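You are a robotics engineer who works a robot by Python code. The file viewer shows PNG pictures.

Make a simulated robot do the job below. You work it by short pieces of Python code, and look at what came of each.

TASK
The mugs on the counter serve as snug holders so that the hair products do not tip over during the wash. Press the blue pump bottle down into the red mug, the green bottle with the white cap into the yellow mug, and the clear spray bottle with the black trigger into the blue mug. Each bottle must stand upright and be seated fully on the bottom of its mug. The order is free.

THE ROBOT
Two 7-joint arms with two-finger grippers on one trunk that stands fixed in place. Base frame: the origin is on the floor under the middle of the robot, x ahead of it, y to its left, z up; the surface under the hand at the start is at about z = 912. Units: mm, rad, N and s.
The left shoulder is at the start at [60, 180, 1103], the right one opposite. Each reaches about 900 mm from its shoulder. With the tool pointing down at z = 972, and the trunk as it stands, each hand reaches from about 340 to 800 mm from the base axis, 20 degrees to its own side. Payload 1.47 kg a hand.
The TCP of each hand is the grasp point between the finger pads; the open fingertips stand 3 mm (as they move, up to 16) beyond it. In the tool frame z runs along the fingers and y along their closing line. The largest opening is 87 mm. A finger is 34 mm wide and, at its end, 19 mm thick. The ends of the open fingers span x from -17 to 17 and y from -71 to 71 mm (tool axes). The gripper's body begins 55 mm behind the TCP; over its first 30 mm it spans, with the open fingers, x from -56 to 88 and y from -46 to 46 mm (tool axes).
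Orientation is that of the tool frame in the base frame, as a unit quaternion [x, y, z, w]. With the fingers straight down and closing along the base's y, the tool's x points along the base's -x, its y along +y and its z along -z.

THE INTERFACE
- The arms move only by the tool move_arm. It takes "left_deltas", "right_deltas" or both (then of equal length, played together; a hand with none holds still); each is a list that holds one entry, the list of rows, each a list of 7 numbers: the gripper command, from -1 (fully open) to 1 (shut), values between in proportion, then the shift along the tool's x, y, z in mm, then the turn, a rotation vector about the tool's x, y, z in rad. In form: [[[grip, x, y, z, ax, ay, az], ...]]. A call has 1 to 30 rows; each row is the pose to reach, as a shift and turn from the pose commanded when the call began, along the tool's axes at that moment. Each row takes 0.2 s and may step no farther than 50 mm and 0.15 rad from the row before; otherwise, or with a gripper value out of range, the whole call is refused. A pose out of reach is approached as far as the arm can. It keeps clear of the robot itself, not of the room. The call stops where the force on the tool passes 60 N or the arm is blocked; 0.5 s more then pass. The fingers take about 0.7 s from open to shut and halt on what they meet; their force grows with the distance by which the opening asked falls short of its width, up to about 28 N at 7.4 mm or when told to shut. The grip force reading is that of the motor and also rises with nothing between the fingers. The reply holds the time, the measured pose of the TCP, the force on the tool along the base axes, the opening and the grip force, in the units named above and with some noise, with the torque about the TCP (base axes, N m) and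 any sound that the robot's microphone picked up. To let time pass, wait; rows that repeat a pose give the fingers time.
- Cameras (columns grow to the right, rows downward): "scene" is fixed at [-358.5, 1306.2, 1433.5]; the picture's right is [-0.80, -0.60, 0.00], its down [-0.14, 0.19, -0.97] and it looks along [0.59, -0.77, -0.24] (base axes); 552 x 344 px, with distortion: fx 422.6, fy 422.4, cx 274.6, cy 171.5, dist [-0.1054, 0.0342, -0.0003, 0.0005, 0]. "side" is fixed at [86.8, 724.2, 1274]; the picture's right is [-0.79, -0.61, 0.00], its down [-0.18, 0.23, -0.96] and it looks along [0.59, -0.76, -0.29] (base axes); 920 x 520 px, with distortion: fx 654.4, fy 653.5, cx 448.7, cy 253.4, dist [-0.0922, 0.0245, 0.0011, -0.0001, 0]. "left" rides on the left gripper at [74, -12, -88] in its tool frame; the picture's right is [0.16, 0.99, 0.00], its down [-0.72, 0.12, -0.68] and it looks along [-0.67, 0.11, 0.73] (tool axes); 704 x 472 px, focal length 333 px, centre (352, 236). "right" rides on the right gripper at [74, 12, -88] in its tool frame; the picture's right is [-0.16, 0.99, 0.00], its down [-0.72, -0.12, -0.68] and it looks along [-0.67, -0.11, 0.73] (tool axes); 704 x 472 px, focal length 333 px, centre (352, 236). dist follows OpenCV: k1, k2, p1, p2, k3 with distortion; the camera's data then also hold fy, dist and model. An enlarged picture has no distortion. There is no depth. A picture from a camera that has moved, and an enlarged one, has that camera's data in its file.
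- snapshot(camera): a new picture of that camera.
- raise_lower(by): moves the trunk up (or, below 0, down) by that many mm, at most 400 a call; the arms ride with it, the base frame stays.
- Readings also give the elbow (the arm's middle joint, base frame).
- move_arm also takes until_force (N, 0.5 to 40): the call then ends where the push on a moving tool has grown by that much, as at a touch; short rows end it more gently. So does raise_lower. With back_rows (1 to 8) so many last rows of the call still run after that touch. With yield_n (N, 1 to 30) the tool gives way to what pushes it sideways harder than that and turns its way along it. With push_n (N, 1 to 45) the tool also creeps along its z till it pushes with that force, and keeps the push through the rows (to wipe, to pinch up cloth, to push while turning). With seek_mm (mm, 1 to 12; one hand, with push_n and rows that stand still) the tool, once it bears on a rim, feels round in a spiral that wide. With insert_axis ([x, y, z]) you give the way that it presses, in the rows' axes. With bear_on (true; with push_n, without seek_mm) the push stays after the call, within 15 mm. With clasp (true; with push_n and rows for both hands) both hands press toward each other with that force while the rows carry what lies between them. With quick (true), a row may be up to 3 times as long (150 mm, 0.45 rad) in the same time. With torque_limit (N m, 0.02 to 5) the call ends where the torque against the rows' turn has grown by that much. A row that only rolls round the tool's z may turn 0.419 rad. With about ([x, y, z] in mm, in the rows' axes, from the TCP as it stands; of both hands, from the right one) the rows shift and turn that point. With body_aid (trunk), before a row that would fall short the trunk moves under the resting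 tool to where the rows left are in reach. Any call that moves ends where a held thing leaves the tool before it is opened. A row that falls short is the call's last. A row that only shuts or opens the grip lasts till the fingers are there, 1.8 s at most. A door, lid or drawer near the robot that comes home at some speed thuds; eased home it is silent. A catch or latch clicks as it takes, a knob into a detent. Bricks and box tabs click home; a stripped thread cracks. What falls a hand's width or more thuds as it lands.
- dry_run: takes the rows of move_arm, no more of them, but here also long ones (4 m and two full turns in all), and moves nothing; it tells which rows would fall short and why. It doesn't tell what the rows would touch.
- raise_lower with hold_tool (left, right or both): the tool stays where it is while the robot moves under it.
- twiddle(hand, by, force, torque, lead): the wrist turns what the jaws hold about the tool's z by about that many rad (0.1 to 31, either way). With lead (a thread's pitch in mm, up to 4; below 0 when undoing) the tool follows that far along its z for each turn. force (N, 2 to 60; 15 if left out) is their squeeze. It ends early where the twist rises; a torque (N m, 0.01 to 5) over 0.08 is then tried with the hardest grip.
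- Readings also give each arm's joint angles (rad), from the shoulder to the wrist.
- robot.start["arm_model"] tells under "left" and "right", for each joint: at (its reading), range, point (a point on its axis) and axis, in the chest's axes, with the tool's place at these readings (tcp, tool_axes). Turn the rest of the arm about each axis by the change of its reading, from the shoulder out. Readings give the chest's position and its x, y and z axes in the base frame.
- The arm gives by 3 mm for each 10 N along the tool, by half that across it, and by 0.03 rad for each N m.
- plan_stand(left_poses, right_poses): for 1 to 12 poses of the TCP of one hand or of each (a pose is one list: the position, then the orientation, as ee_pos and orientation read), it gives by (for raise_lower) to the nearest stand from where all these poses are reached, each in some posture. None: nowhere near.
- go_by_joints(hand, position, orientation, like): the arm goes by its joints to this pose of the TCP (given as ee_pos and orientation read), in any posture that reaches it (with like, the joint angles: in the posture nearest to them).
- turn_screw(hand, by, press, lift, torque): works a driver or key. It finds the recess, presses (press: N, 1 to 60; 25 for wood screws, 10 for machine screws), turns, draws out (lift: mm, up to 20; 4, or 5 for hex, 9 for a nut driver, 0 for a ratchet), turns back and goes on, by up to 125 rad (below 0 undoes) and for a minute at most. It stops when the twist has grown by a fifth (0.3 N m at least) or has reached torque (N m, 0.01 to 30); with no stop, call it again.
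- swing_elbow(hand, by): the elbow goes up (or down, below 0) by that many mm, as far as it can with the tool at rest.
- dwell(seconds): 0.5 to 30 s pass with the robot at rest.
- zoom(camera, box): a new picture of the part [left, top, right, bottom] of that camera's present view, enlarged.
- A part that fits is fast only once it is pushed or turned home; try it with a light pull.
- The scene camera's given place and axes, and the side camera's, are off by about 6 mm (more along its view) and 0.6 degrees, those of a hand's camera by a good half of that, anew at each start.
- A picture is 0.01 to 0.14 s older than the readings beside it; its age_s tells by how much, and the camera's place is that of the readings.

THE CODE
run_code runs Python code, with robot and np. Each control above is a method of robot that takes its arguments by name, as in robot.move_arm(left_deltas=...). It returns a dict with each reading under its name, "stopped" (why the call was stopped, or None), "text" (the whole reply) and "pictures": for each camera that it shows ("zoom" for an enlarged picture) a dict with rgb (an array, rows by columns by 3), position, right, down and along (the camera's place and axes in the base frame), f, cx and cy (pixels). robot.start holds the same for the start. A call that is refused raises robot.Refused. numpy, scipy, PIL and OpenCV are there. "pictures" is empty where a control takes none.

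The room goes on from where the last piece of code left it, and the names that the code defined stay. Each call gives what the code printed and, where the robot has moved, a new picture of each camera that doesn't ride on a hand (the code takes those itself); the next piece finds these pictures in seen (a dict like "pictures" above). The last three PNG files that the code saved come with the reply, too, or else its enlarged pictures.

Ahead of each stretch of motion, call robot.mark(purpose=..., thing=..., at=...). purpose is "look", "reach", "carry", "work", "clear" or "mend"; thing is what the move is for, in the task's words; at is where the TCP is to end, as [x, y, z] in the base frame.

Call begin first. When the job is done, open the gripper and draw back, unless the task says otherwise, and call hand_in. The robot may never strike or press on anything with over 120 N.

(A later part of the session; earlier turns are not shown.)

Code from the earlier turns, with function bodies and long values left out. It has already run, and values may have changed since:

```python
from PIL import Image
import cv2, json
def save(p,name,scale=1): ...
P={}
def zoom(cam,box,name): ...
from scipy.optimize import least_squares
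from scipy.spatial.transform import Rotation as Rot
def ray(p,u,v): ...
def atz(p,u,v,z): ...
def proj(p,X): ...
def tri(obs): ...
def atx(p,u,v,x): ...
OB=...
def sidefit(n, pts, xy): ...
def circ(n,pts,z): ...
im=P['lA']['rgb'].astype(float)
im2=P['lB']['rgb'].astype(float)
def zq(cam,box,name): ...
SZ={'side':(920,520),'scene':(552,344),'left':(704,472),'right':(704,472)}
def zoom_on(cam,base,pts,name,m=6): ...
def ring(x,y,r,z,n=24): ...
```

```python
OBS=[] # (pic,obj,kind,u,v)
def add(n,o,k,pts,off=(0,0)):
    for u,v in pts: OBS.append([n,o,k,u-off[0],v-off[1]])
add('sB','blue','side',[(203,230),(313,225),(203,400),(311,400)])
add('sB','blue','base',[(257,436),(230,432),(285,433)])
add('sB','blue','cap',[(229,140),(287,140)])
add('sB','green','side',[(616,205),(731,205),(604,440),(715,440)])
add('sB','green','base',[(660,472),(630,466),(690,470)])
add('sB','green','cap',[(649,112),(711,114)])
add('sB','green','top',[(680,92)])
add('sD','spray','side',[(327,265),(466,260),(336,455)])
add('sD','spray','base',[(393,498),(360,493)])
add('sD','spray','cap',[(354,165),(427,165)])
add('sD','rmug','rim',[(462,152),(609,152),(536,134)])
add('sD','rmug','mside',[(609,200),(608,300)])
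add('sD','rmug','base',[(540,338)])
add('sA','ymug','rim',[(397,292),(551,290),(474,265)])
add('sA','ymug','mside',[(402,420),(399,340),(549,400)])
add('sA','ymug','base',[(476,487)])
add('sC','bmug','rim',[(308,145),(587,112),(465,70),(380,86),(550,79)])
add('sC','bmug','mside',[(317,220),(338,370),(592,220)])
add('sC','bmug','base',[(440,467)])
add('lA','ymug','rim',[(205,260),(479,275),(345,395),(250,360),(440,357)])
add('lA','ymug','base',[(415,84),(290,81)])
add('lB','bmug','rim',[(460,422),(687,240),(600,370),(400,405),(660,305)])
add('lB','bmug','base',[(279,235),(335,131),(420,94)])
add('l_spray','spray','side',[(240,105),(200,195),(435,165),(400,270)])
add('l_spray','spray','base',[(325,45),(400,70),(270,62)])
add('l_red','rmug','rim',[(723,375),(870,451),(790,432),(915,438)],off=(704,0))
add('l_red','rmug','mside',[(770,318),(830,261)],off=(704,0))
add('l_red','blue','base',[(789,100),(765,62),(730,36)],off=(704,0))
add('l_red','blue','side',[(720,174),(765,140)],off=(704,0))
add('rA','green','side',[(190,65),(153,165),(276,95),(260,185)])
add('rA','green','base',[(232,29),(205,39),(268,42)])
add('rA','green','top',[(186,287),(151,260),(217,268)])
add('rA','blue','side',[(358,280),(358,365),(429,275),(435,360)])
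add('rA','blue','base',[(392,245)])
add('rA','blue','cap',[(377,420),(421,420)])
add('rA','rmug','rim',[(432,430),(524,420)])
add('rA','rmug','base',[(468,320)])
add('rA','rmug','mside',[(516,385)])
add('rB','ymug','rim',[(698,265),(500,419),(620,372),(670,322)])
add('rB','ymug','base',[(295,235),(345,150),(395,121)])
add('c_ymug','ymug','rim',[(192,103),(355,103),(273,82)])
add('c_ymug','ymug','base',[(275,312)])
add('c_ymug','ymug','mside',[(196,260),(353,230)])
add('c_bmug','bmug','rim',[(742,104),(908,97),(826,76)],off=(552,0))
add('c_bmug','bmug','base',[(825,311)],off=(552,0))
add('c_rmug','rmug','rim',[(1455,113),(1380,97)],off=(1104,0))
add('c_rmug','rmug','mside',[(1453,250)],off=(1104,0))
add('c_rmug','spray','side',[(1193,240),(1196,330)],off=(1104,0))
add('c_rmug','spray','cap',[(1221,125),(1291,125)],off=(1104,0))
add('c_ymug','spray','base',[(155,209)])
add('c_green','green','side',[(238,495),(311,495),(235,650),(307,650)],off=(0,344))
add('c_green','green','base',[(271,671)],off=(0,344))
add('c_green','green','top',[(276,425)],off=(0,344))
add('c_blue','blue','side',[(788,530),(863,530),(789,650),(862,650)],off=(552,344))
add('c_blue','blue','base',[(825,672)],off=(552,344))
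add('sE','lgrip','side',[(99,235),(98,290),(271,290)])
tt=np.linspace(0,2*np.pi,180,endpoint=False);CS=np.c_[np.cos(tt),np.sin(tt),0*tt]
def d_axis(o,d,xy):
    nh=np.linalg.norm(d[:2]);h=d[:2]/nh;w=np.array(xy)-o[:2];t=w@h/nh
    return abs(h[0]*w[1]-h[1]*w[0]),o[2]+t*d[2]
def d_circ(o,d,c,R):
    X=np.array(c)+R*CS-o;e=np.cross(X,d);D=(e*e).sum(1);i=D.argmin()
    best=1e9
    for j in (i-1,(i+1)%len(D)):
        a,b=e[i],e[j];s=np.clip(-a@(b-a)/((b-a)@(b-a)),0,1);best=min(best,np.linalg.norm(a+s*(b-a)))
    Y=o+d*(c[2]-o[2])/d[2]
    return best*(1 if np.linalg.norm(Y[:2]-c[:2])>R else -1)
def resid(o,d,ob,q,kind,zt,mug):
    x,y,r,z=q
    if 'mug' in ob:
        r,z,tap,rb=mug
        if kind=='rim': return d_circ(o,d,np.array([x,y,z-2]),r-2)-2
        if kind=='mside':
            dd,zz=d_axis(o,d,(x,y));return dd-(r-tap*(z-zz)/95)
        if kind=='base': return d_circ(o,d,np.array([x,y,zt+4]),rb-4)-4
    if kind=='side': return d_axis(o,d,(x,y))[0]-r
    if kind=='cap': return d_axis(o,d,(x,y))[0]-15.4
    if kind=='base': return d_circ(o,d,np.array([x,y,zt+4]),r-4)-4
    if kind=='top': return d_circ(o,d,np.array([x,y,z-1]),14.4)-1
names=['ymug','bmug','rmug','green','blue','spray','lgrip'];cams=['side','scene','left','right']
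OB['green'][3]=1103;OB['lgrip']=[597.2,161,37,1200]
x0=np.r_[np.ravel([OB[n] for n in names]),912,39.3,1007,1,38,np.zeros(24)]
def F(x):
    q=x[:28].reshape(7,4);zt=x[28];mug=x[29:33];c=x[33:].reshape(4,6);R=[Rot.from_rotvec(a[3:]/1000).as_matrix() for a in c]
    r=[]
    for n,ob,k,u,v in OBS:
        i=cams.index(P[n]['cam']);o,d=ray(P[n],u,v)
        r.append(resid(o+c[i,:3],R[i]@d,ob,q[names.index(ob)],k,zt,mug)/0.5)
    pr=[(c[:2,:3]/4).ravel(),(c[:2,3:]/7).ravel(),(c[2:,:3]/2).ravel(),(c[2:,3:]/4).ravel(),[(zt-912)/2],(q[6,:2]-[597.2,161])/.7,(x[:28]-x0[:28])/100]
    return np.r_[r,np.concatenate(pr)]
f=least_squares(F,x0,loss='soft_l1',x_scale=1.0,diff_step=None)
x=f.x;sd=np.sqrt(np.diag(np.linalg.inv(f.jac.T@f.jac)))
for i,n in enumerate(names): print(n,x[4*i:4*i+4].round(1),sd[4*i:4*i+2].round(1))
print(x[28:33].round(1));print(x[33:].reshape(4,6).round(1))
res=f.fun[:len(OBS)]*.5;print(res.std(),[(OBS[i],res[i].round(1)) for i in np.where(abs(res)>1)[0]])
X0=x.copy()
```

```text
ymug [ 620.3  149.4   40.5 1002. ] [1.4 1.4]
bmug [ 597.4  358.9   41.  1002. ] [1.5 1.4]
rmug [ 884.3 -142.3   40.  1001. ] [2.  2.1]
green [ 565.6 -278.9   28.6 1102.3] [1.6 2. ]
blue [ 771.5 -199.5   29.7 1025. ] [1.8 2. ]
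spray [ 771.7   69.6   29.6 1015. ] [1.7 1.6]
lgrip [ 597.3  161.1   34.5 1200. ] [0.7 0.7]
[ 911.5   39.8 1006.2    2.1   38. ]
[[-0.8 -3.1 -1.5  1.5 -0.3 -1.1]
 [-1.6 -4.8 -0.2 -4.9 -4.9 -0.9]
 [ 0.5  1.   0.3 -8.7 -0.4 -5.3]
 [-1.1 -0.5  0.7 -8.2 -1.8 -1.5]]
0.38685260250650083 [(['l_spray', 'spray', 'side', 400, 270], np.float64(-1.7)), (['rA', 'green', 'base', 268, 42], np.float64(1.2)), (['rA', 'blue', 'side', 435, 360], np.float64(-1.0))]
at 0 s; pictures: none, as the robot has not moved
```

```python
CC=X0[33:].reshape(4,6)
def corr(p):
    i=cams.index(p['cam'])
    if i>1: return p
    R=Rot.from_rotvec(CC[i,3:]/1000);q=dict(p);q['position']=p['position']+CC[i,:3]
    for k in ['right','down','along']: q[k]=R.apply(p[k])
    return q
for n in ['sF','sE','cB','sA','sC','sD','sB','c_rmug','c_blue']: P[n+'c']=corr(P[n])
def slope(n,u,v):
    o,d=ray(P[n],u,v);return o,d[2]/d[0]
for a,b in [(('sFc',578,13),('cBc',179,196)),(('sEc',373,45),('cBc',30,207))]:
    (o1,s1),(o2,s2)=slope(*a),slope(*b);xx=(o2[2]-o1[2]+s1*o1[0]-s2*o2[0])/(s1-s2);print('cab',xx,o1[2]+s1*(xx-o1[0]))
print('kettle',atz(P['sAc'],127,365,912),atz(P['sCc'],130,132,912),atz(P['left0'],565/1.5,388/1.5,912))
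def RR(az,th,roll=0):
    az,th,roll=np.radians([az,th,roll])
    z=np.array([np.sin(th)*np.cos(az),np.sin(th)*np.sin(az),-np.cos(th)]);y=np.array([-np.sin(az),np.cos(az),0])
    return Rot.from_matrix(np.c_[np.cross(y,z),y,z])*Rot.from_rotvec([0,0,roll])
from scipy.interpolate import PchipInterpolator
CMD={'left':np.array([596.6,160.9,1142,0,0,0,-1.]),'right':np.array([432.2,-172.2,1245.6,0,0,0,-1.])}
def path(start,wps,vmax=38,wmax=.135,n=None):
    W=np.array([start]+list(wps),float)
    seg=[max(np.linalg.norm(b[:3]-a[:3])/vmax,np.linalg.norm(np.radians(b[3:6]-a[3:6]))/wmax,1e-3) for a,b in zip(W[:-1],W[1:])]
    s=np.r_[0,np.cumsum(seg)];I=PchipInterpolator(s,W);D=I(np.linspace(0,s[-1],300))
    Rs=[RR(*d[3:6]) for d in D]
    c=np.r_[0,np.cumsum([max(np.linalg.norm(D[i+1,:3]-D[i,:3])/vmax,(Rs[i].inv()*Rs[i+1]).magnitude()/wmax,1e-6) for i in range(299)])]
    if n is None: n=max(3,int(np.ceil(c[-1]+1.6)))
    w=np.ones(n);w[0]=w[-1]=.4
    if n>4: w[1]=w[-2]=.8
    u=np.cumsum(w)/w.sum()*c[-1]
    return np.array([[np.interp(a,c,D[:,j]) for j in range(7)] for a in u])
def rows(start,Q):
    R0=RR(*start[3:6]);return [[[float(np.clip(q[6],-1,1)),*map(float,R0.inv().apply(q[:3]-start[:3])),*map(float,(R0.inv()*RR(*q[3:6])).as_rotvec())] for q in np.array(Q,float)]]
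def dry(h,Q):
    try: r=robot.dry_run(**{h+'_deltas':rows(CMD[h],Q)});print(r['text'])
    except robot.Refused as e: print('refused',e)
dry('left',[[680,80,1112,-7,35,0,-.3],[772,70,1097,-7,35,0,-.3],[700,190,1205,-7,35,0,1],[597,359,1210,-7,35,0,1],[597,359,1103,-7,35,0,1]])
for sg in (1,-1):
  for az in (0,25):
    print(sg,az)
    dry('right',[[450,-220,1200,az/3,30,60*sg,-1],[470,-270,1130,az*2/3,60,120*sg,-1],[566-70*np.cos(np.radians(az)),-279-70*np.sin(np.radians(az)),1045,az,90,180*sg,-1],[566,-279,1035,az,90,180*sg,-1],[566,-279,1150,az,90,180*sg,1],[620,149,1150,45,90,180*sg,1],[620,149,1040,45,90,180*sg,1],[560,90,1060,45,90,180*sg,1],[690,-220,1030,15,90,180*sg,1],[771,-200,1024,15,90,180*sg,1],[790,-190,1135,15,90,180*sg,1],[884,-142,1135,15,90,180*sg,1],[884,-142,1030,15,90,180*sg,1]])
```

```text
cab 725.2309211557177 1339.967762817373
cab 719.262201087374 1339.8677875652743
kettle [879.31024833 182.16227042 912.        ] [869.24796393 314.7109017  912.        ] [850.46365256 237.99821509 912.        ]
every row is in reach
1 0
right hand would fall short: row 3 (row 3: joint 4 at its end (1 is at the shoulder); short by 59.0 mm and 0.873 rad; another posture of the arm reaches the last pose; with body_aid the robot looks for a place from which the rows are in reach)
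1 25
right hand would fall short: row 6, 7, 8, 9, 11, 12, 13 (row 6: joint 1 at its end (1 is at the shoulder); short by 168.0 mm and 0.157 rad; another posture of the arm reaches the last pose; with body_aid the robot looks for a place from which the rows are in reach)
-1 0
right hand would fall short: row 3, 4, 5, 6, 7, 8, 9, 10, 11, 12, 13 (row 3: joint 4, 5 at its end (1 is at the shoulder); short by 75.0 mm and 1.117 rad; another posture of the arm reaches the last pose; with body_aid the robot looks for a place from which the rows are in reach)
-1 25
every row is in reach
at 0 s; pictures: scene, side
```

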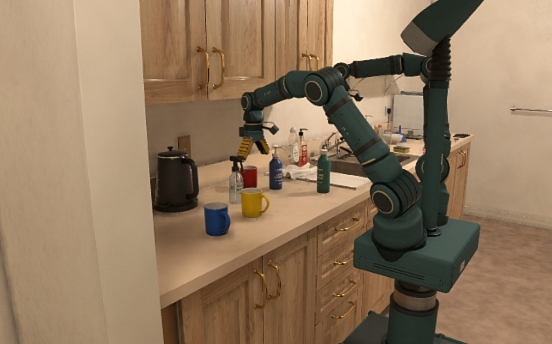

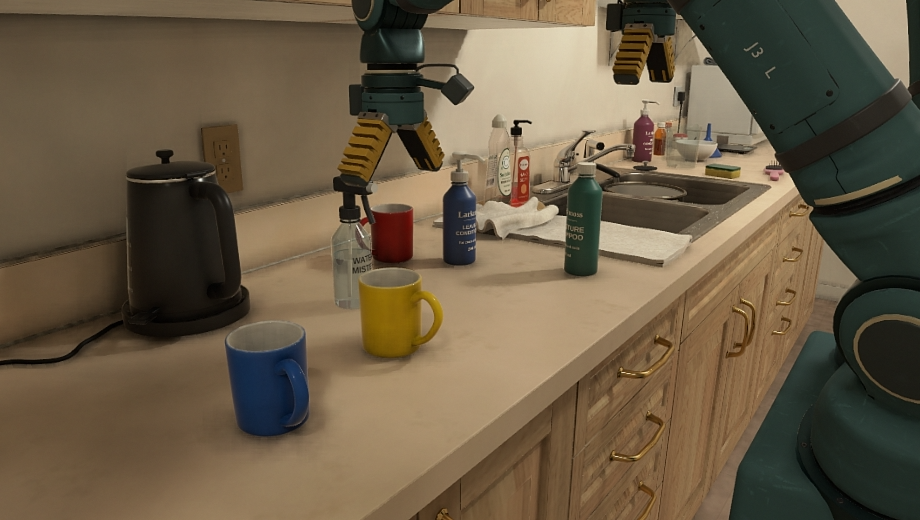

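```python
LAST={}
def show(r,h):
    print('t',r['time'],'stopped',r['stopped'])
    for k in ['ee_pos','ft_force','ft_torque','width','gripper_force','joint angles','elbow']: print(' ',k,r.get(h+'_'+k))
    e=(Rot.from_quat(r[h+'_orientation'])*RR(*CMD[h][3:6]).inv()).as_rotvec()
    print('  err',(np.array(r[h+'_ee_pos'])-CMD[h][:3]).round(1),np.degrees(e).round(2),'chest',r.get('chest position'))
    for l in r['text'].splitlines():
        if not l.startswith(('left_','right_','time','chest','trunk')): print('  >',l)
def go(h,wps,vmax=38,wmax=.135,n=None,**kw):
    Q=path(CMD[h],wps,vmax,wmax,n)
    return play(h,Q,**kw)
def play(h,Q,**kw):
    r=robot.move_arm(**{h+'_deltas':rows(CMD[h],Q)},**kw)
    CMD[h]=np.array(Q[-1],float);LAST[h]=r;show(r,h);return r
def snap(cam,name,scale=1.5):
    p=robot.snapshot(camera=cam)['pictures'][cam];p['cam']=cam;P[name]=p;save(p,name+'.png',scale);return p
robot.mark(purpose='reach',thing='clear spray bottle with the black trigger',at=[772,70,1097])
r=go('left',[[692,79,1110,-7,35,0,-.6]],vmax=32,wmax=.12)
snap('left','l1')
save(zq('side',[300,130,440,320],'s1'),'s1.png');save(zq('scene',[205,130,285,210],'c1'),'c1.png',1.5)
```

```text
t 2.0 stopped None
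  ee_pos [692.6, 79.2, 1111.4]
  ft_force [0.0, -0.6, 0.0]
  ft_torque [-0.03, -0.02, 0.01]
  width 70.0
  gripper_force 2.8
  joint angles [-0.384, 0.611, -0.185, 1.543, -0.541, 0.511, 0.438]
  elbow [285.9, 194.7, 1390.1]
  err [0.6 0.2 1.4] [-0.    0.13 -0.22] chest [29.7, -0.6, 1102.3]
  > left joints allow a turn about the tool's z of: [3.84, -3.665]
at 2 s; pictures: scene, side, l1.png, s1.png, c1.png
```

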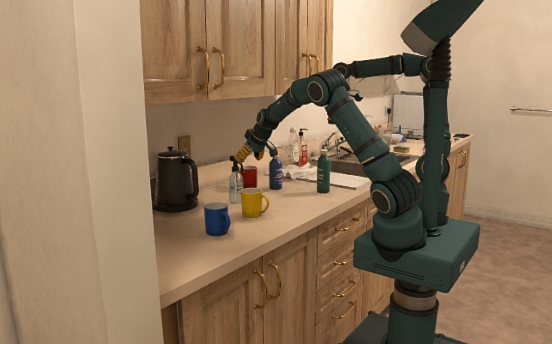

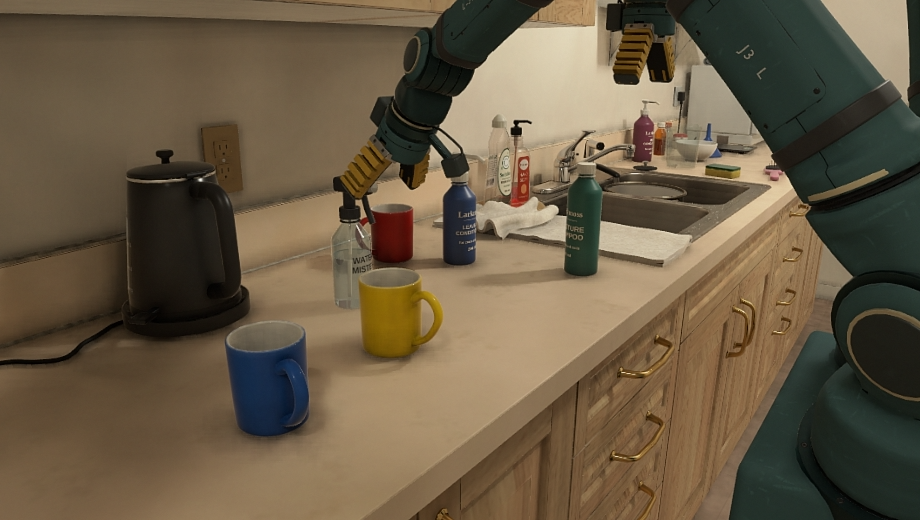

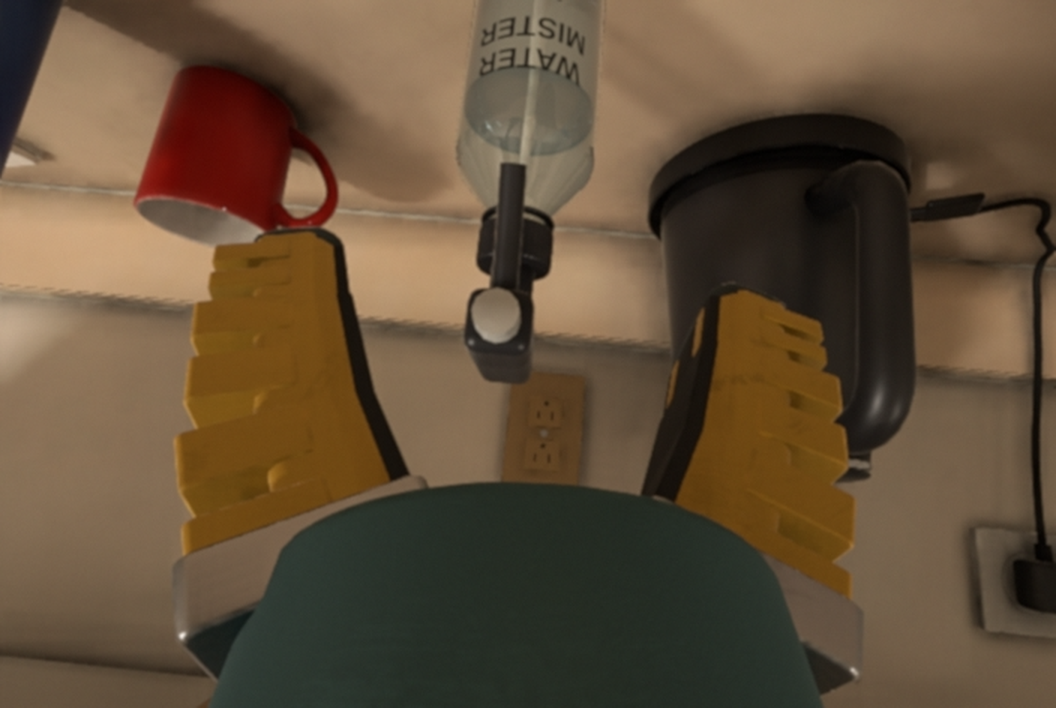

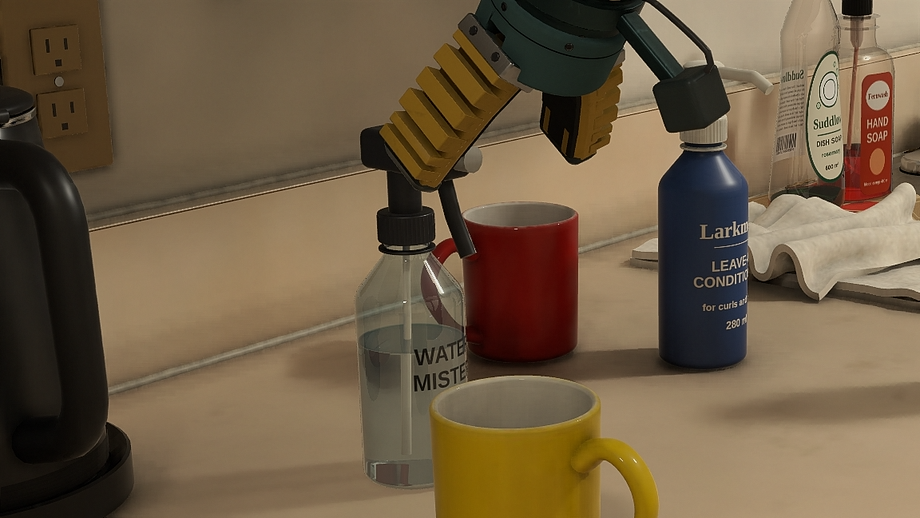

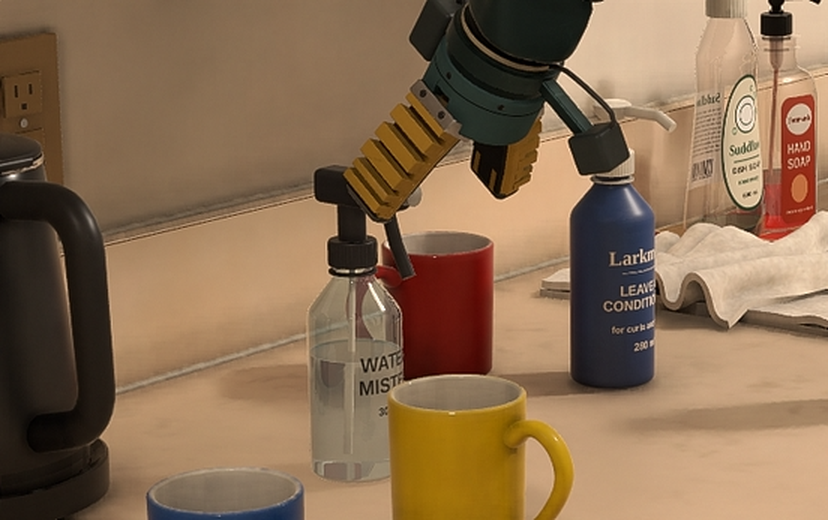

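```python
R00=RR(0,0,0)
def corrh(p,Rt):
    i=cams.index(p['cam']);D=Rt*R00.inv()
    R=Rot.from_rotvec(D.apply(CC[i,3:]/1000));q=dict(p);q['position']=p['position']+D.apply(CC[i,:3])
    for k in ['right','down','along']: q[k]=R.apply(p[k])
    return q
zq('left',[280,60,420,270],'l1z');save(P['l1z'],'l1z.png',1.5)
P['l1c']=corrh(P['l1'],RR(-7,35,0));P['s1c']=corr(P['s1'])
for n in ['l1','l1c']:
    print('nozzle',tri([(n,496/1.5,314/1.5),('sDc',474,80)]))
    print('trigger tip',tri([(n,513/1.5,165/1.5),('sDc',470,203)]))
    print('collar',tri([(n,515/1.5,245/1.5),('sDc',390,165)]))
    print('back top',tri([(n,505/1.5,382/1.5),('sDc',352,40)]))
    print(sidefit(n,[(u/1.5,v/1.5) for u,v in [(475,10),(604,10),(459,140),(595,140),(478,243),(553,247),(137,200),(178,75)]],[771.7,69.6]))
    print(sidefit(n,[(u/1.5,v/1.5) for u,v in [(137,195),(175,80),(293,115),(281,200)]],[884.3,-142.3]))
    print(sidefit(n,[(u/1.5,v/1.5) for u,v in [(2,175),(62,2)]],[771.5,-199.5]))
```

```text
nozzle (array([ 721. ,   69.9, 1097.2]), [np.float64(1.1), np.float64(1.1)])
trigger tip (array([ 726.7,   69.4, 1044.2]), [np.float64(0.9), np.float64(0.9)])
collar (array([ 771.8,   70.1, 1053.1]), [np.float64(0.3), np.float64(0.3)])
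back top (array([ 791.1,   70.7, 1106.2]), [np.float64(1.0), np.float64(1.0)])
[(28.8, 944.0), (-30.2, 934.6), (27.9, 1010.2), (-30.3, 1002.5), (14.7, 1054.3), (-16.2, 1052.4), (119.0, 1086.1), (118.0, 1048.7)]
[(37.8, 1001.5), (35.5, 917.0), (-35.2, 905.1), (-39.4, 973.1)]
[(-31.0, 1028.8), (-30.4, 928.1)]
nozzle (array([ 721.7,   69.3, 1097.4]), [np.float64(1.4), np.float64(1.4)])
trigger tip (array([ 727.8,   68.4, 1043.9]), [np.float64(1.1), np.float64(1.1)])
collar (array([ 773.3,   68.8, 1052.8]), [np.float64(0.1), np.float64(0.1)])
back top (array([ 792.4,   69.5, 1106.3]), [np.float64(1.4), np.float64(1.4)])
[(30.3, 945.4), (-28.5, 935.0), (29.2, 1011.3), (-28.9, 1002.9), (15.9, 1055.1), (-15.0, 1052.9), (119.6, 1087.4), (118.8, 1050.4)]
[(40.8, 1003.2), (38.7, 918.9), (-31.9, 906.3), (-36.3, 974.3)]
[(-28.4, 1030.3), (-27.6, 929.6)]
at 2 s; pictures: l1z.png
```

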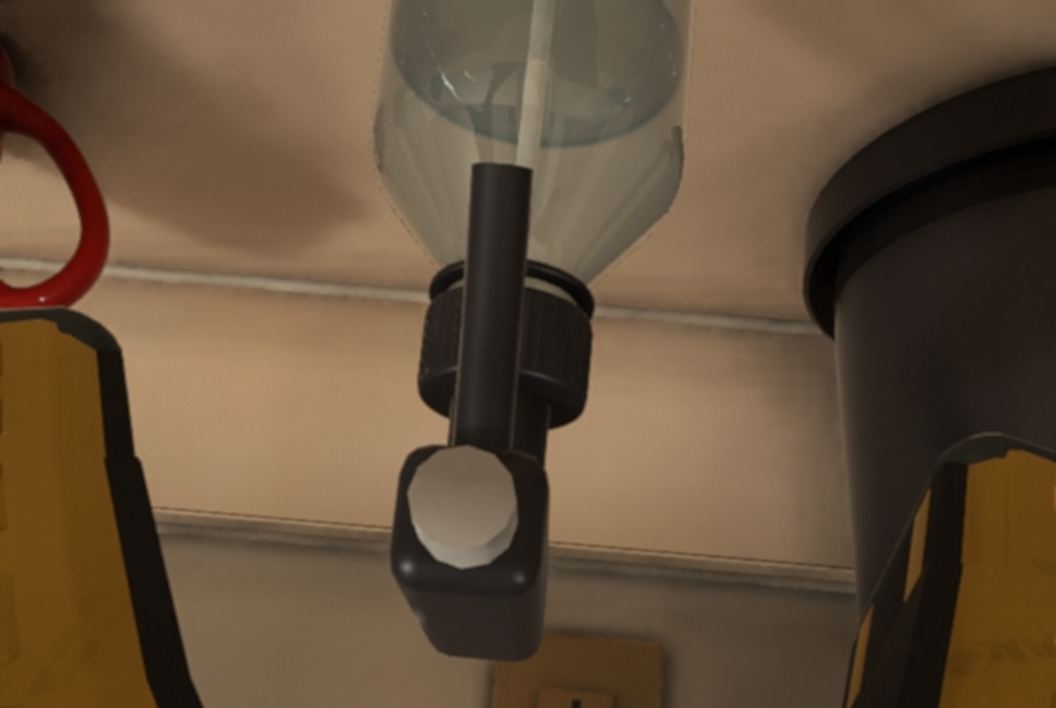

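```python
Q=path(CMD['left'],[[771.3,69.6,1095,0.3,35,0,-.1]],vmax=28)
q=Q[-1].copy();q[6]=1
r=play('left',np.vstack([Q,q]))
snap('left','l2')
save(zq('side',[300,130,440,320],'s2'),'s2.png')
```

```text
t 4.4 stopped None
  ee_pos [770.8, 70.9, 1097.2]
  ft_force [-0.5, 0.4, 5.0]
  ft_torque [0.01, 0.1, 0.02]
  width 12.1
  gripper_force 30.2
  joint angles [-0.36, 0.862, -0.199, 1.147, -0.49, 0.66, 0.483]
  elbow [343.8, 158.0, 1333.1]
  err [-0.5  1.3  2.2] [-0.03  0.09  0.17] chest [29.2, -0.7, 1102.4]
  > left joints allow a turn about the tool's z of: [3.84, -3.316]
at 4 s; pictures: scene, side, l2.png, s2.png
```

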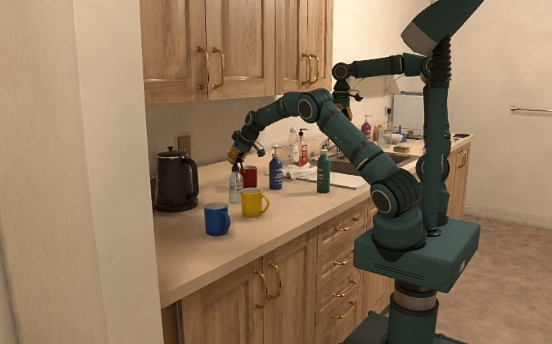

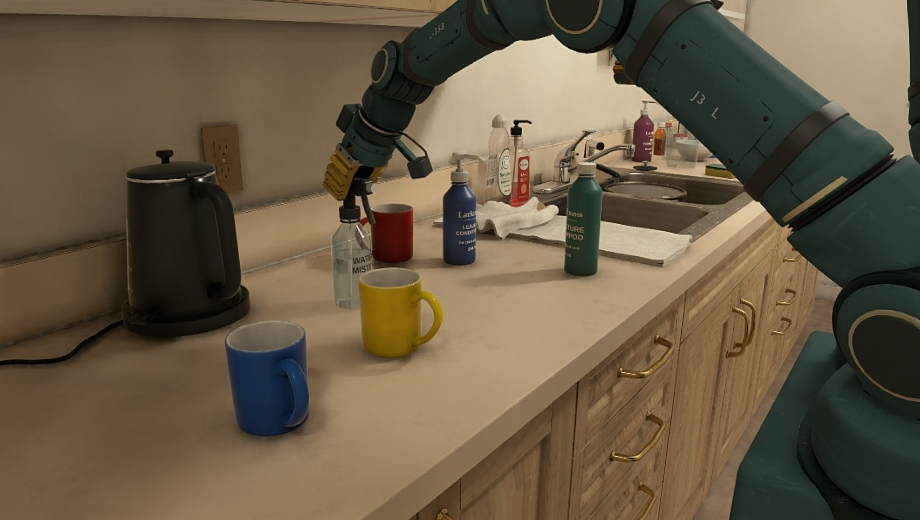

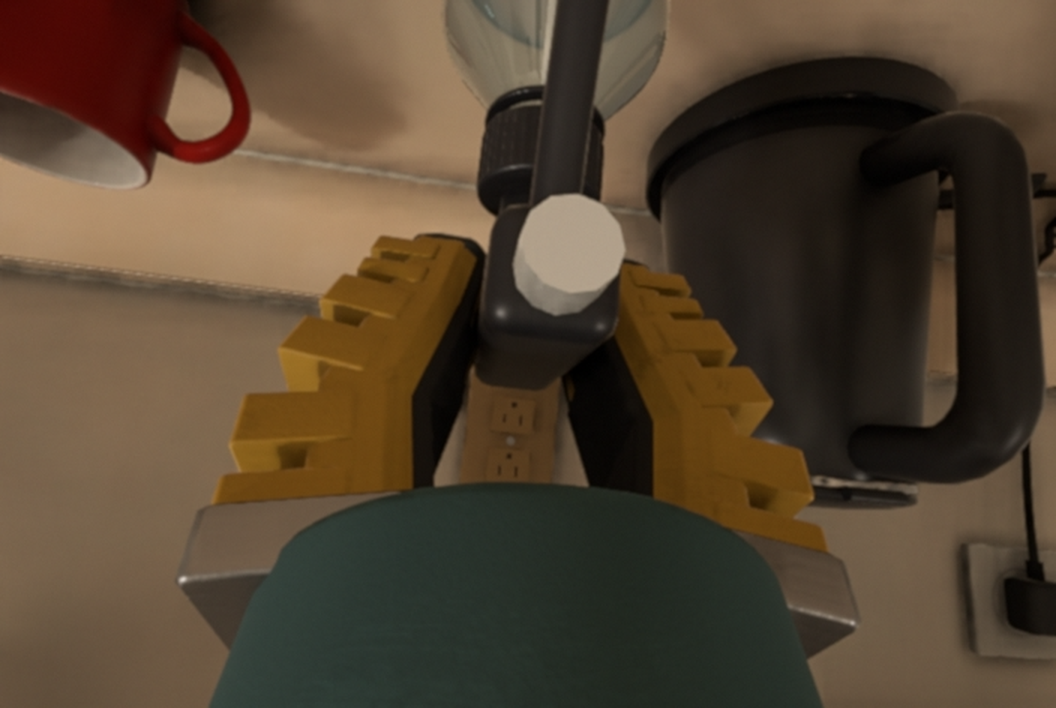

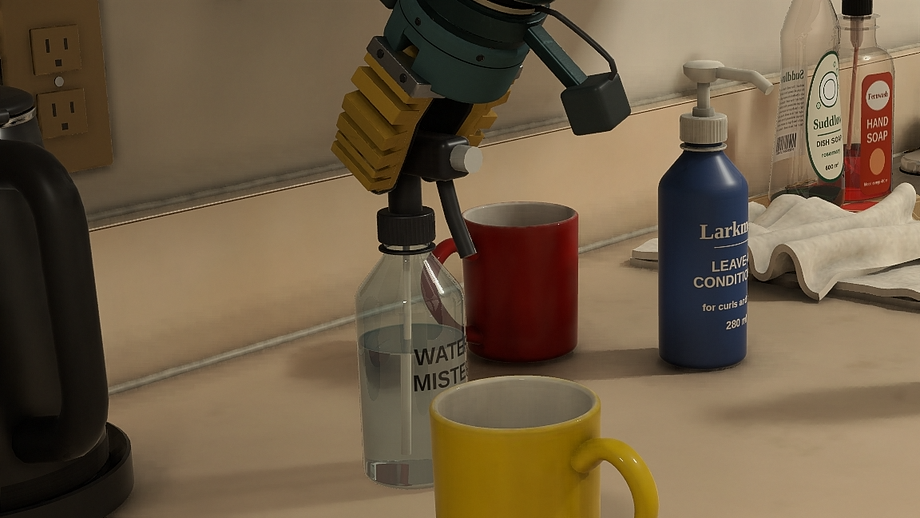

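```python
robot.mark(purpose='carry',thing='clear spray bottle with the black trigger',at=[597,359,1104])
r=go('left',[[768,76,1122,0.3,35,0,1],[722,165,1178,0.3,35,0,1],[665,262,1214,0.3,35,0,1],[597,358.9,1205,0.3,35,0,1]],vmax=36)
save(zq('side',[195,150,345,450],'s3'),'s3.png');save(zq('side',[215,255,325,360],'s3b'),'s3b.png');save(zq('scene',[190,165,245,220],'c3'),'c3.png',1.5)
P['l3']=robot.snapshot(camera='left')['pictures']['left']
```

```text
t 7.5 stopped None
  ee_pos [597.0, 359.5, 1203.7]
  ft_force [-0.7, 0.4, -2.3]
  ft_torque [-0.02, 0.0, 0.02]
  width 10.9
  gripper_force 29.5
  joint angles [0.061, 0.173, -0.14, 1.651, -0.246, 0.658, -0.152]
  elbow [155.6, 309.7, 1429.7]
  err [ 0.   0.6 -1.3] [0.11 0.09 0.1 ] chest [30.0, -0.6, 1102.3]
  > left joints allow a turn about the tool's z of: [2.967, -3.316]
at 7 s; pictures: scene, side, s3.png, s3b.png, c3.png
```

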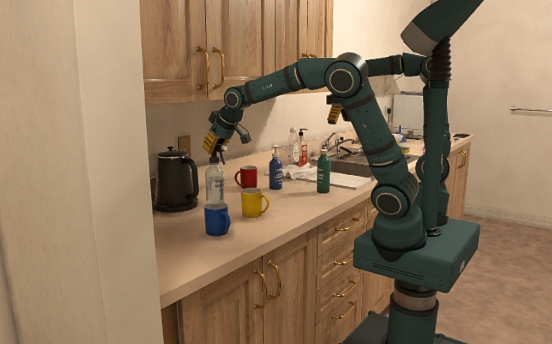

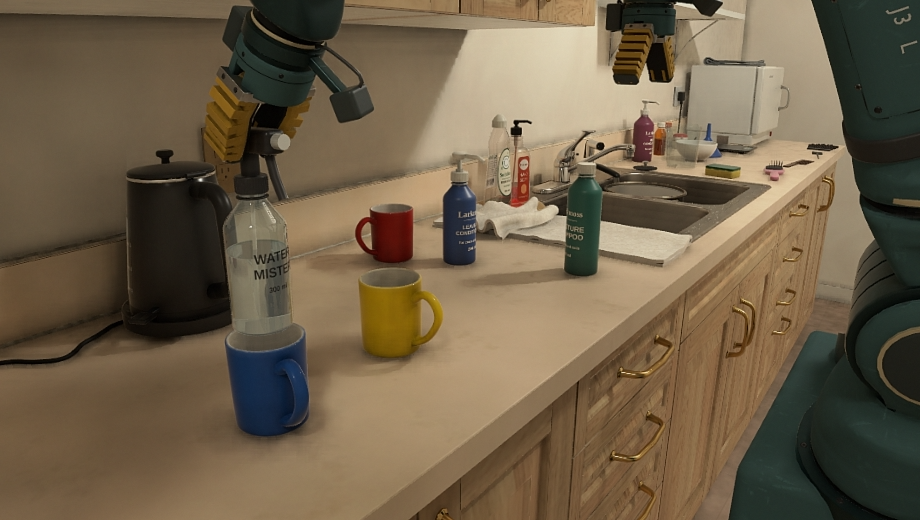

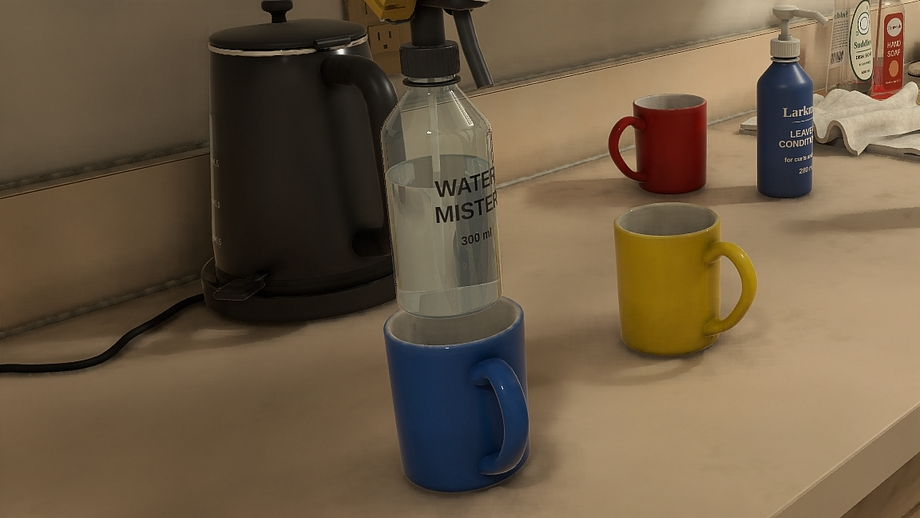

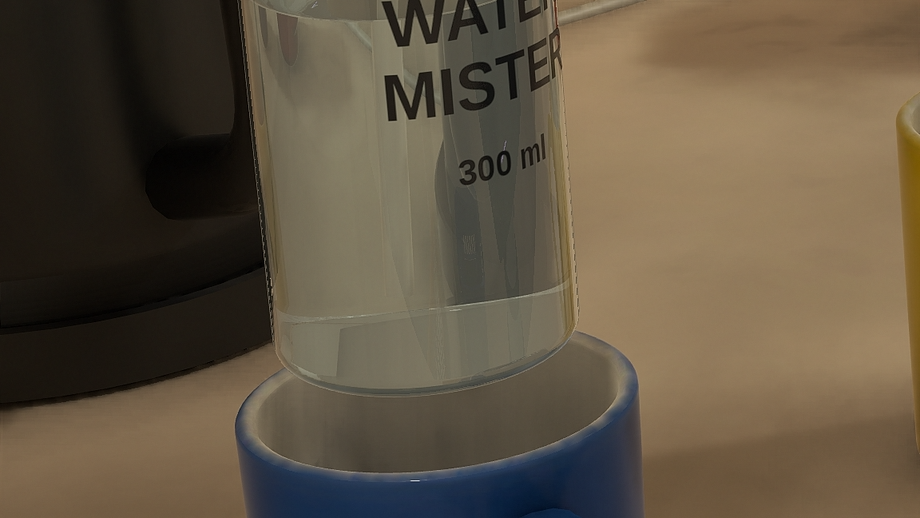

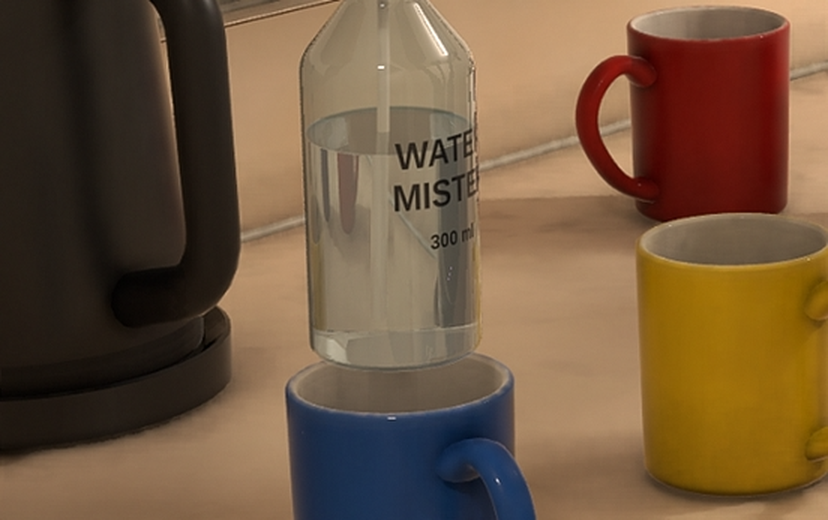

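```python
for n in ['s3','s3b','c3']: P[n+'c']=corr(P[n])
M=[597.4,358.9]
print('bottle',sidefit('s3bc',[(272,330),(579,300),(242,10),(556,10)],M),'mug',sidefit('s3bc',[(235,430),(639,385)],M))
print('top',sidefit('s3c',[(381,140),(492,135),(400,60),(459,58)],M))
print('scene',sidefit('c3c',[(u/1.5,v/1.5) for u,v in [(309,335),(482,330),(299,75),(475,70),(286,392),(515,385)]],M))
def basefit(n,pts,z,r,xy):
    g=lambda q:[d_circ(*ray(P[n],u,v),np.array([q[0],q[1],z+4]),r-4)-4 for u,v in pts]
    f=least_squares(g,xy);return f.x.round(1),np.round(f.fun,1)
zb=911.5+1203.7-1097.0
print(basefit('s3bc',[(275,350),(579,315),(400,397),(320,387),(500,380)],zb,29.6,M))
print(basefit('sDc',[(337,475),(393,498),(360,493)],911.5,29.6,[771,70]))
Image.fromarray(np.hstack([P['l2']['rgb'][:300,200:520],P['l3']['rgb'][:300,200:520]])).resize((1280,600)).save('a.png')
```

```text
bottle [(-31.0, 1024.8), (29.0, 1023.9), (-30.3, 1091.6), (28.8, 1086.2)] mug [(-40.0, 1004.6), (39.8, 1004.0)]
top [(-30.4, 1117.0), (29.1, 1115.2), (-16.4, 1160.6), (14.6, 1159.9)]
scene [(-30.9, 1024.3), (29.0, 1023.4), (-30.8, 1117.5), (29.2, 1117.1), (-39.7, 1004.0), (40.0, 1002.8)]
(array([596.5, 360.8]), array([ 0.2,  0.2,  0. , -0.1, -0.1]))
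(array([771.7,  70.3]), array([ 0. ,  0.1, -0.1]))
at 7 s; pictures: a.png
```

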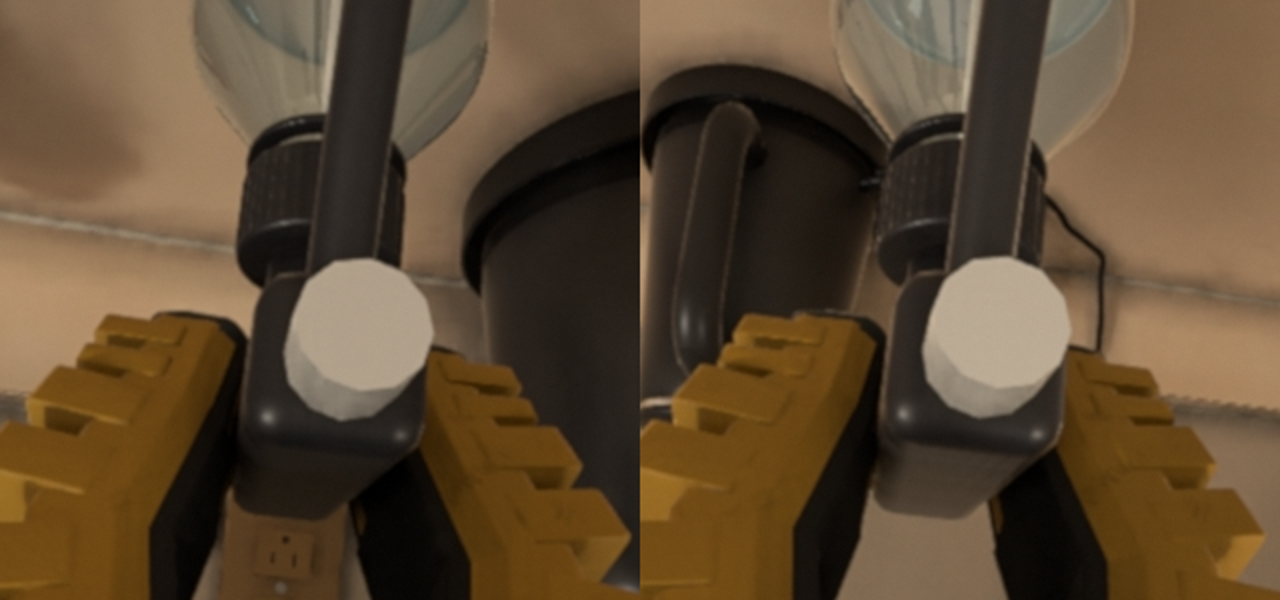

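```python
def descend(h,xy,zs,**kw):
    Q=[]
    for i,z in enumerate(zs):
        q=CMD[h].copy();a=min(1,(i+1)/2);q[:2]=q[:2]*(1-a)+np.array(xy)*a;q[2]=z;Q.append(q)
    return play(h,np.array(Q),**kw)
robot.mark(purpose='work',thing='press the clear spray bottle down into the blue mug',at=[597,358,1102])
r=descend('left',[597.3,357.6],[1201,1196,1180,1160,1140,1120,1112,1109]+list(np.arange(1107,1092,-1.5)),until_force=12)
save(zq('side',[195,190,345,450],'s4'),'s4.png')
```

```text
t 13.8 stopped stopped in row 17 (left hand): the force on the tool changed by as much as was asked; the commanded pose now lies on the row's line, as far along as the tool got
  ee_pos [596.9, 357.4, 1104.4]
  ft_force [0.0, 0.3, 1.9]
  ft_torque [0.03, 0.0, 0.02]
  width 11.4
  gripper_force 29.5
  joint angles [0.122, 0.262, -0.159, 1.822, -0.234, 0.384, -0.178]
  elbow [186.0, 318.6, 1417.0]
  err [-0.4 -0.2 10.9] [ 0.12 -0.06  0.1 ] chest [29.5, -0.8, 1102.3]
  > left joints allow a turn about the tool's z of: [3.491, -4.363]
  > stopped in row 17 (left hand): the force on the tool changed by as much as was asked; the commanded pose now lies on the row's line, as far along as the tool got
at 14 s; pictures: scene, side, s4.png
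```

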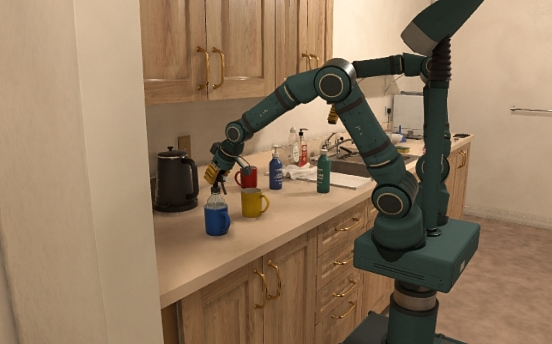

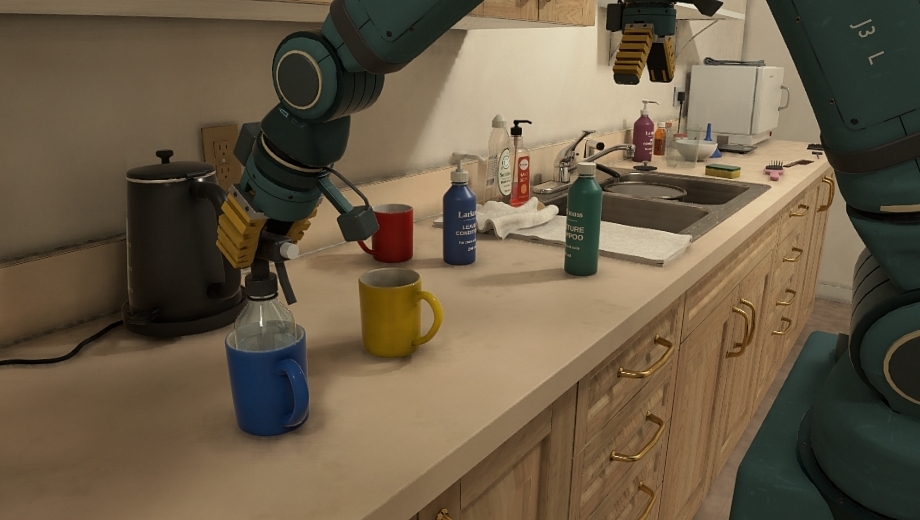

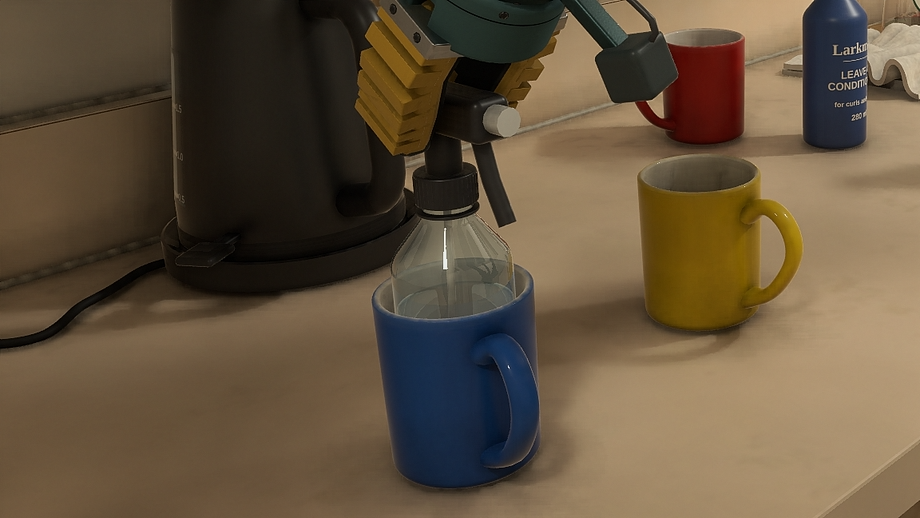

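```python
CMD['left'][2]=1103.8
r=descend('left',[597.3,357.6],list(np.arange(1102.8,1091,-1.2)),until_force=22)
print(r['left_ee_pos'])
zq('side',[195,190,345,450],'s5')
Image.fromarray(np.hstack([P['s4']['rgb'][:,330:600],P['s5']['rgb'][:,330:600]])).resize((1080,1036),Image.LANCZOS).save('a.png')
def shift(a,b,box):
    l,t,rr,bb=box;A=cv2.cvtColor(P[a]['rgb'][t:bb,l:rr],cv2.COLOR_RGB2GRAY).astype(np.float32);B=cv2.cvtColor(P[b]['rgb'][t:bb,l:rr],cv2.COLOR_RGB2GRAY).astype(np.float32)
    return cv2.phaseCorrelate(A,B,cv2.createHanningWindow(A.shape[::-1],cv2.CV_32F))
print(shift('s4','s5',(405,160,490,230)))
```

```text
t 16.0 stopped None
  ee_pos [596.1, 357.9, 1102.6]
  ft_force [1.1, 2.3, 21.2]
  ft_torque [0.01, 0.13, -0.02]
  width 19.3
  gripper_force 30.1
  joint angles [0.124, 0.265, -0.161, 1.827, -0.237, 0.368, -0.178]
  elbow [189.6, 319.1, 1415.3]
  err [-1.2  0.3 10.6] [ 0.23 -0.53  0.13] chest [29.0, -0.3, 1103.0]
  > left joints allow a turn about the tool's z of: [3.491, -4.363]
[596.1, 357.9, 1102.6]
((1.2326624677901066, 0.7546888684149522), 0.8960856570137872)
at 16 s; pictures: scene, side, a.png
```

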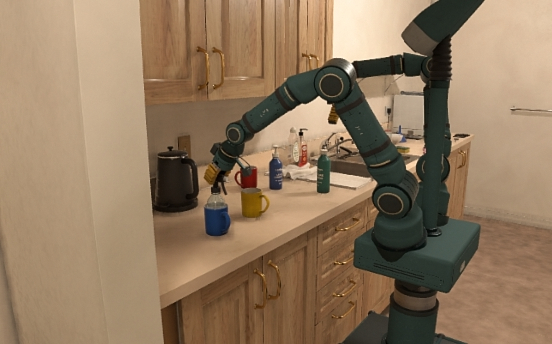

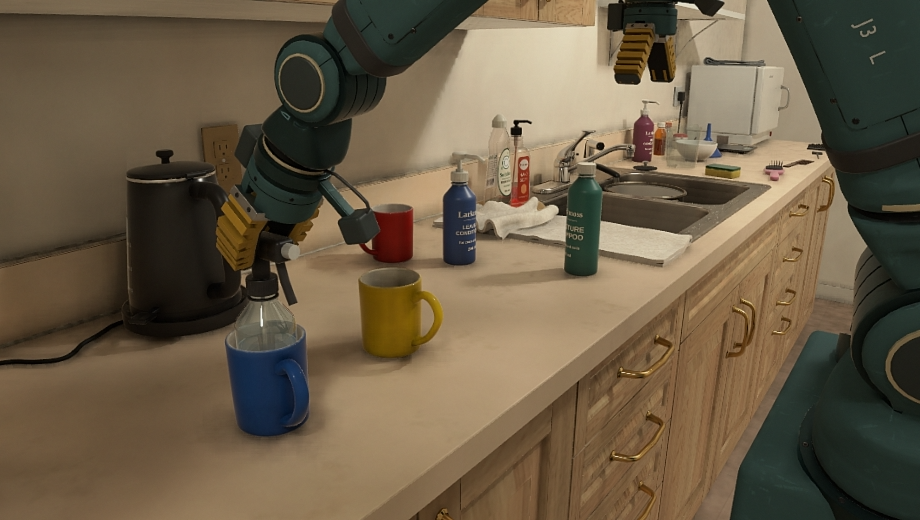

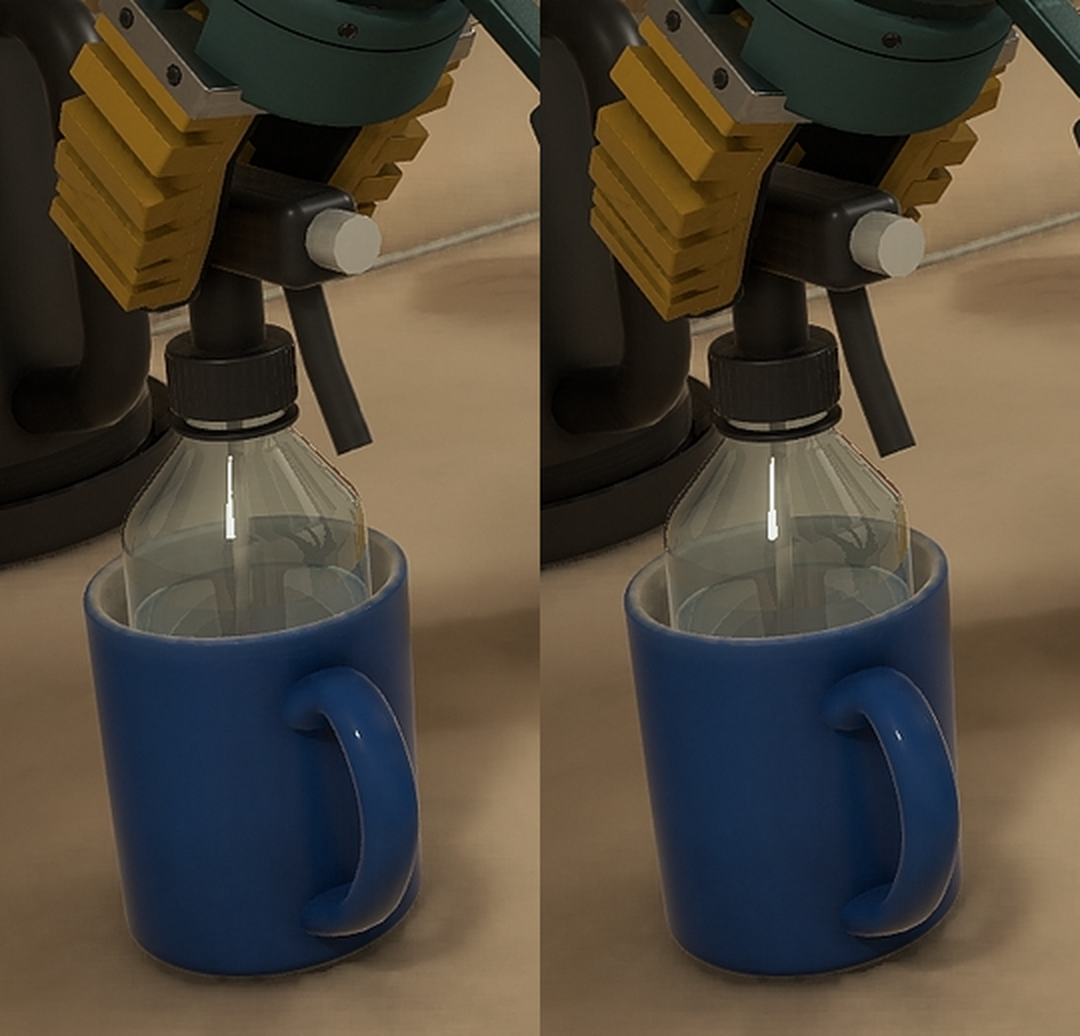

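```python
robot.mark(purpose='clear',thing='clear spray bottle with the black trigger',at=[535,385,1215])
q=CMD['left'].copy();Q=[]
for z,g in [(1097,1),(1101,-.4),(1102,-.4)]:
    q=q.copy();q[2]=z;q[6]=g;Q.append(q)
Q2=path(q,[[575,358,1150,0.3,35,0,-.8],[535,385,1215,0.3,35,0,-1]],vmax=30)
r=play('left',np.vstack([Q,Q2]))
save(zq('side',[195,190,345,450],'s6'),'s6.png')
print(shift('s4','s6',(405,160,490,230)))
zq('side',[345,190,425,275],'s_r2');save(P['s_r2'],'s_r2.png')
```

```text
t 18.5 stopped None
  ee_pos [535.3, 387.6, 1212.6]
  ft_force [-0.5, -0.1, 0.3]
  ft_torque [-0.01, 0.0, 0.01]
  width 85.9
  gripper_force 0.5
  joint angles [0.115, 0.012, -0.159, 1.791, -0.194, 0.66, -0.264]
  elbow [100.2, 315.7, 1440.5]
  err [ 0.3  2.6 -2.4] [ 0.01 -0.02  0.06] chest [29.7, 1.6, 1103.2]
  > left joints allow a turn about the tool's z of: [2.618, -3.142]
((-0.8644208126373911, 0.11275572509740073), 0.9424686879287532)
at 18 s; pictures: scene, side, s6.png, s_r2.png
```

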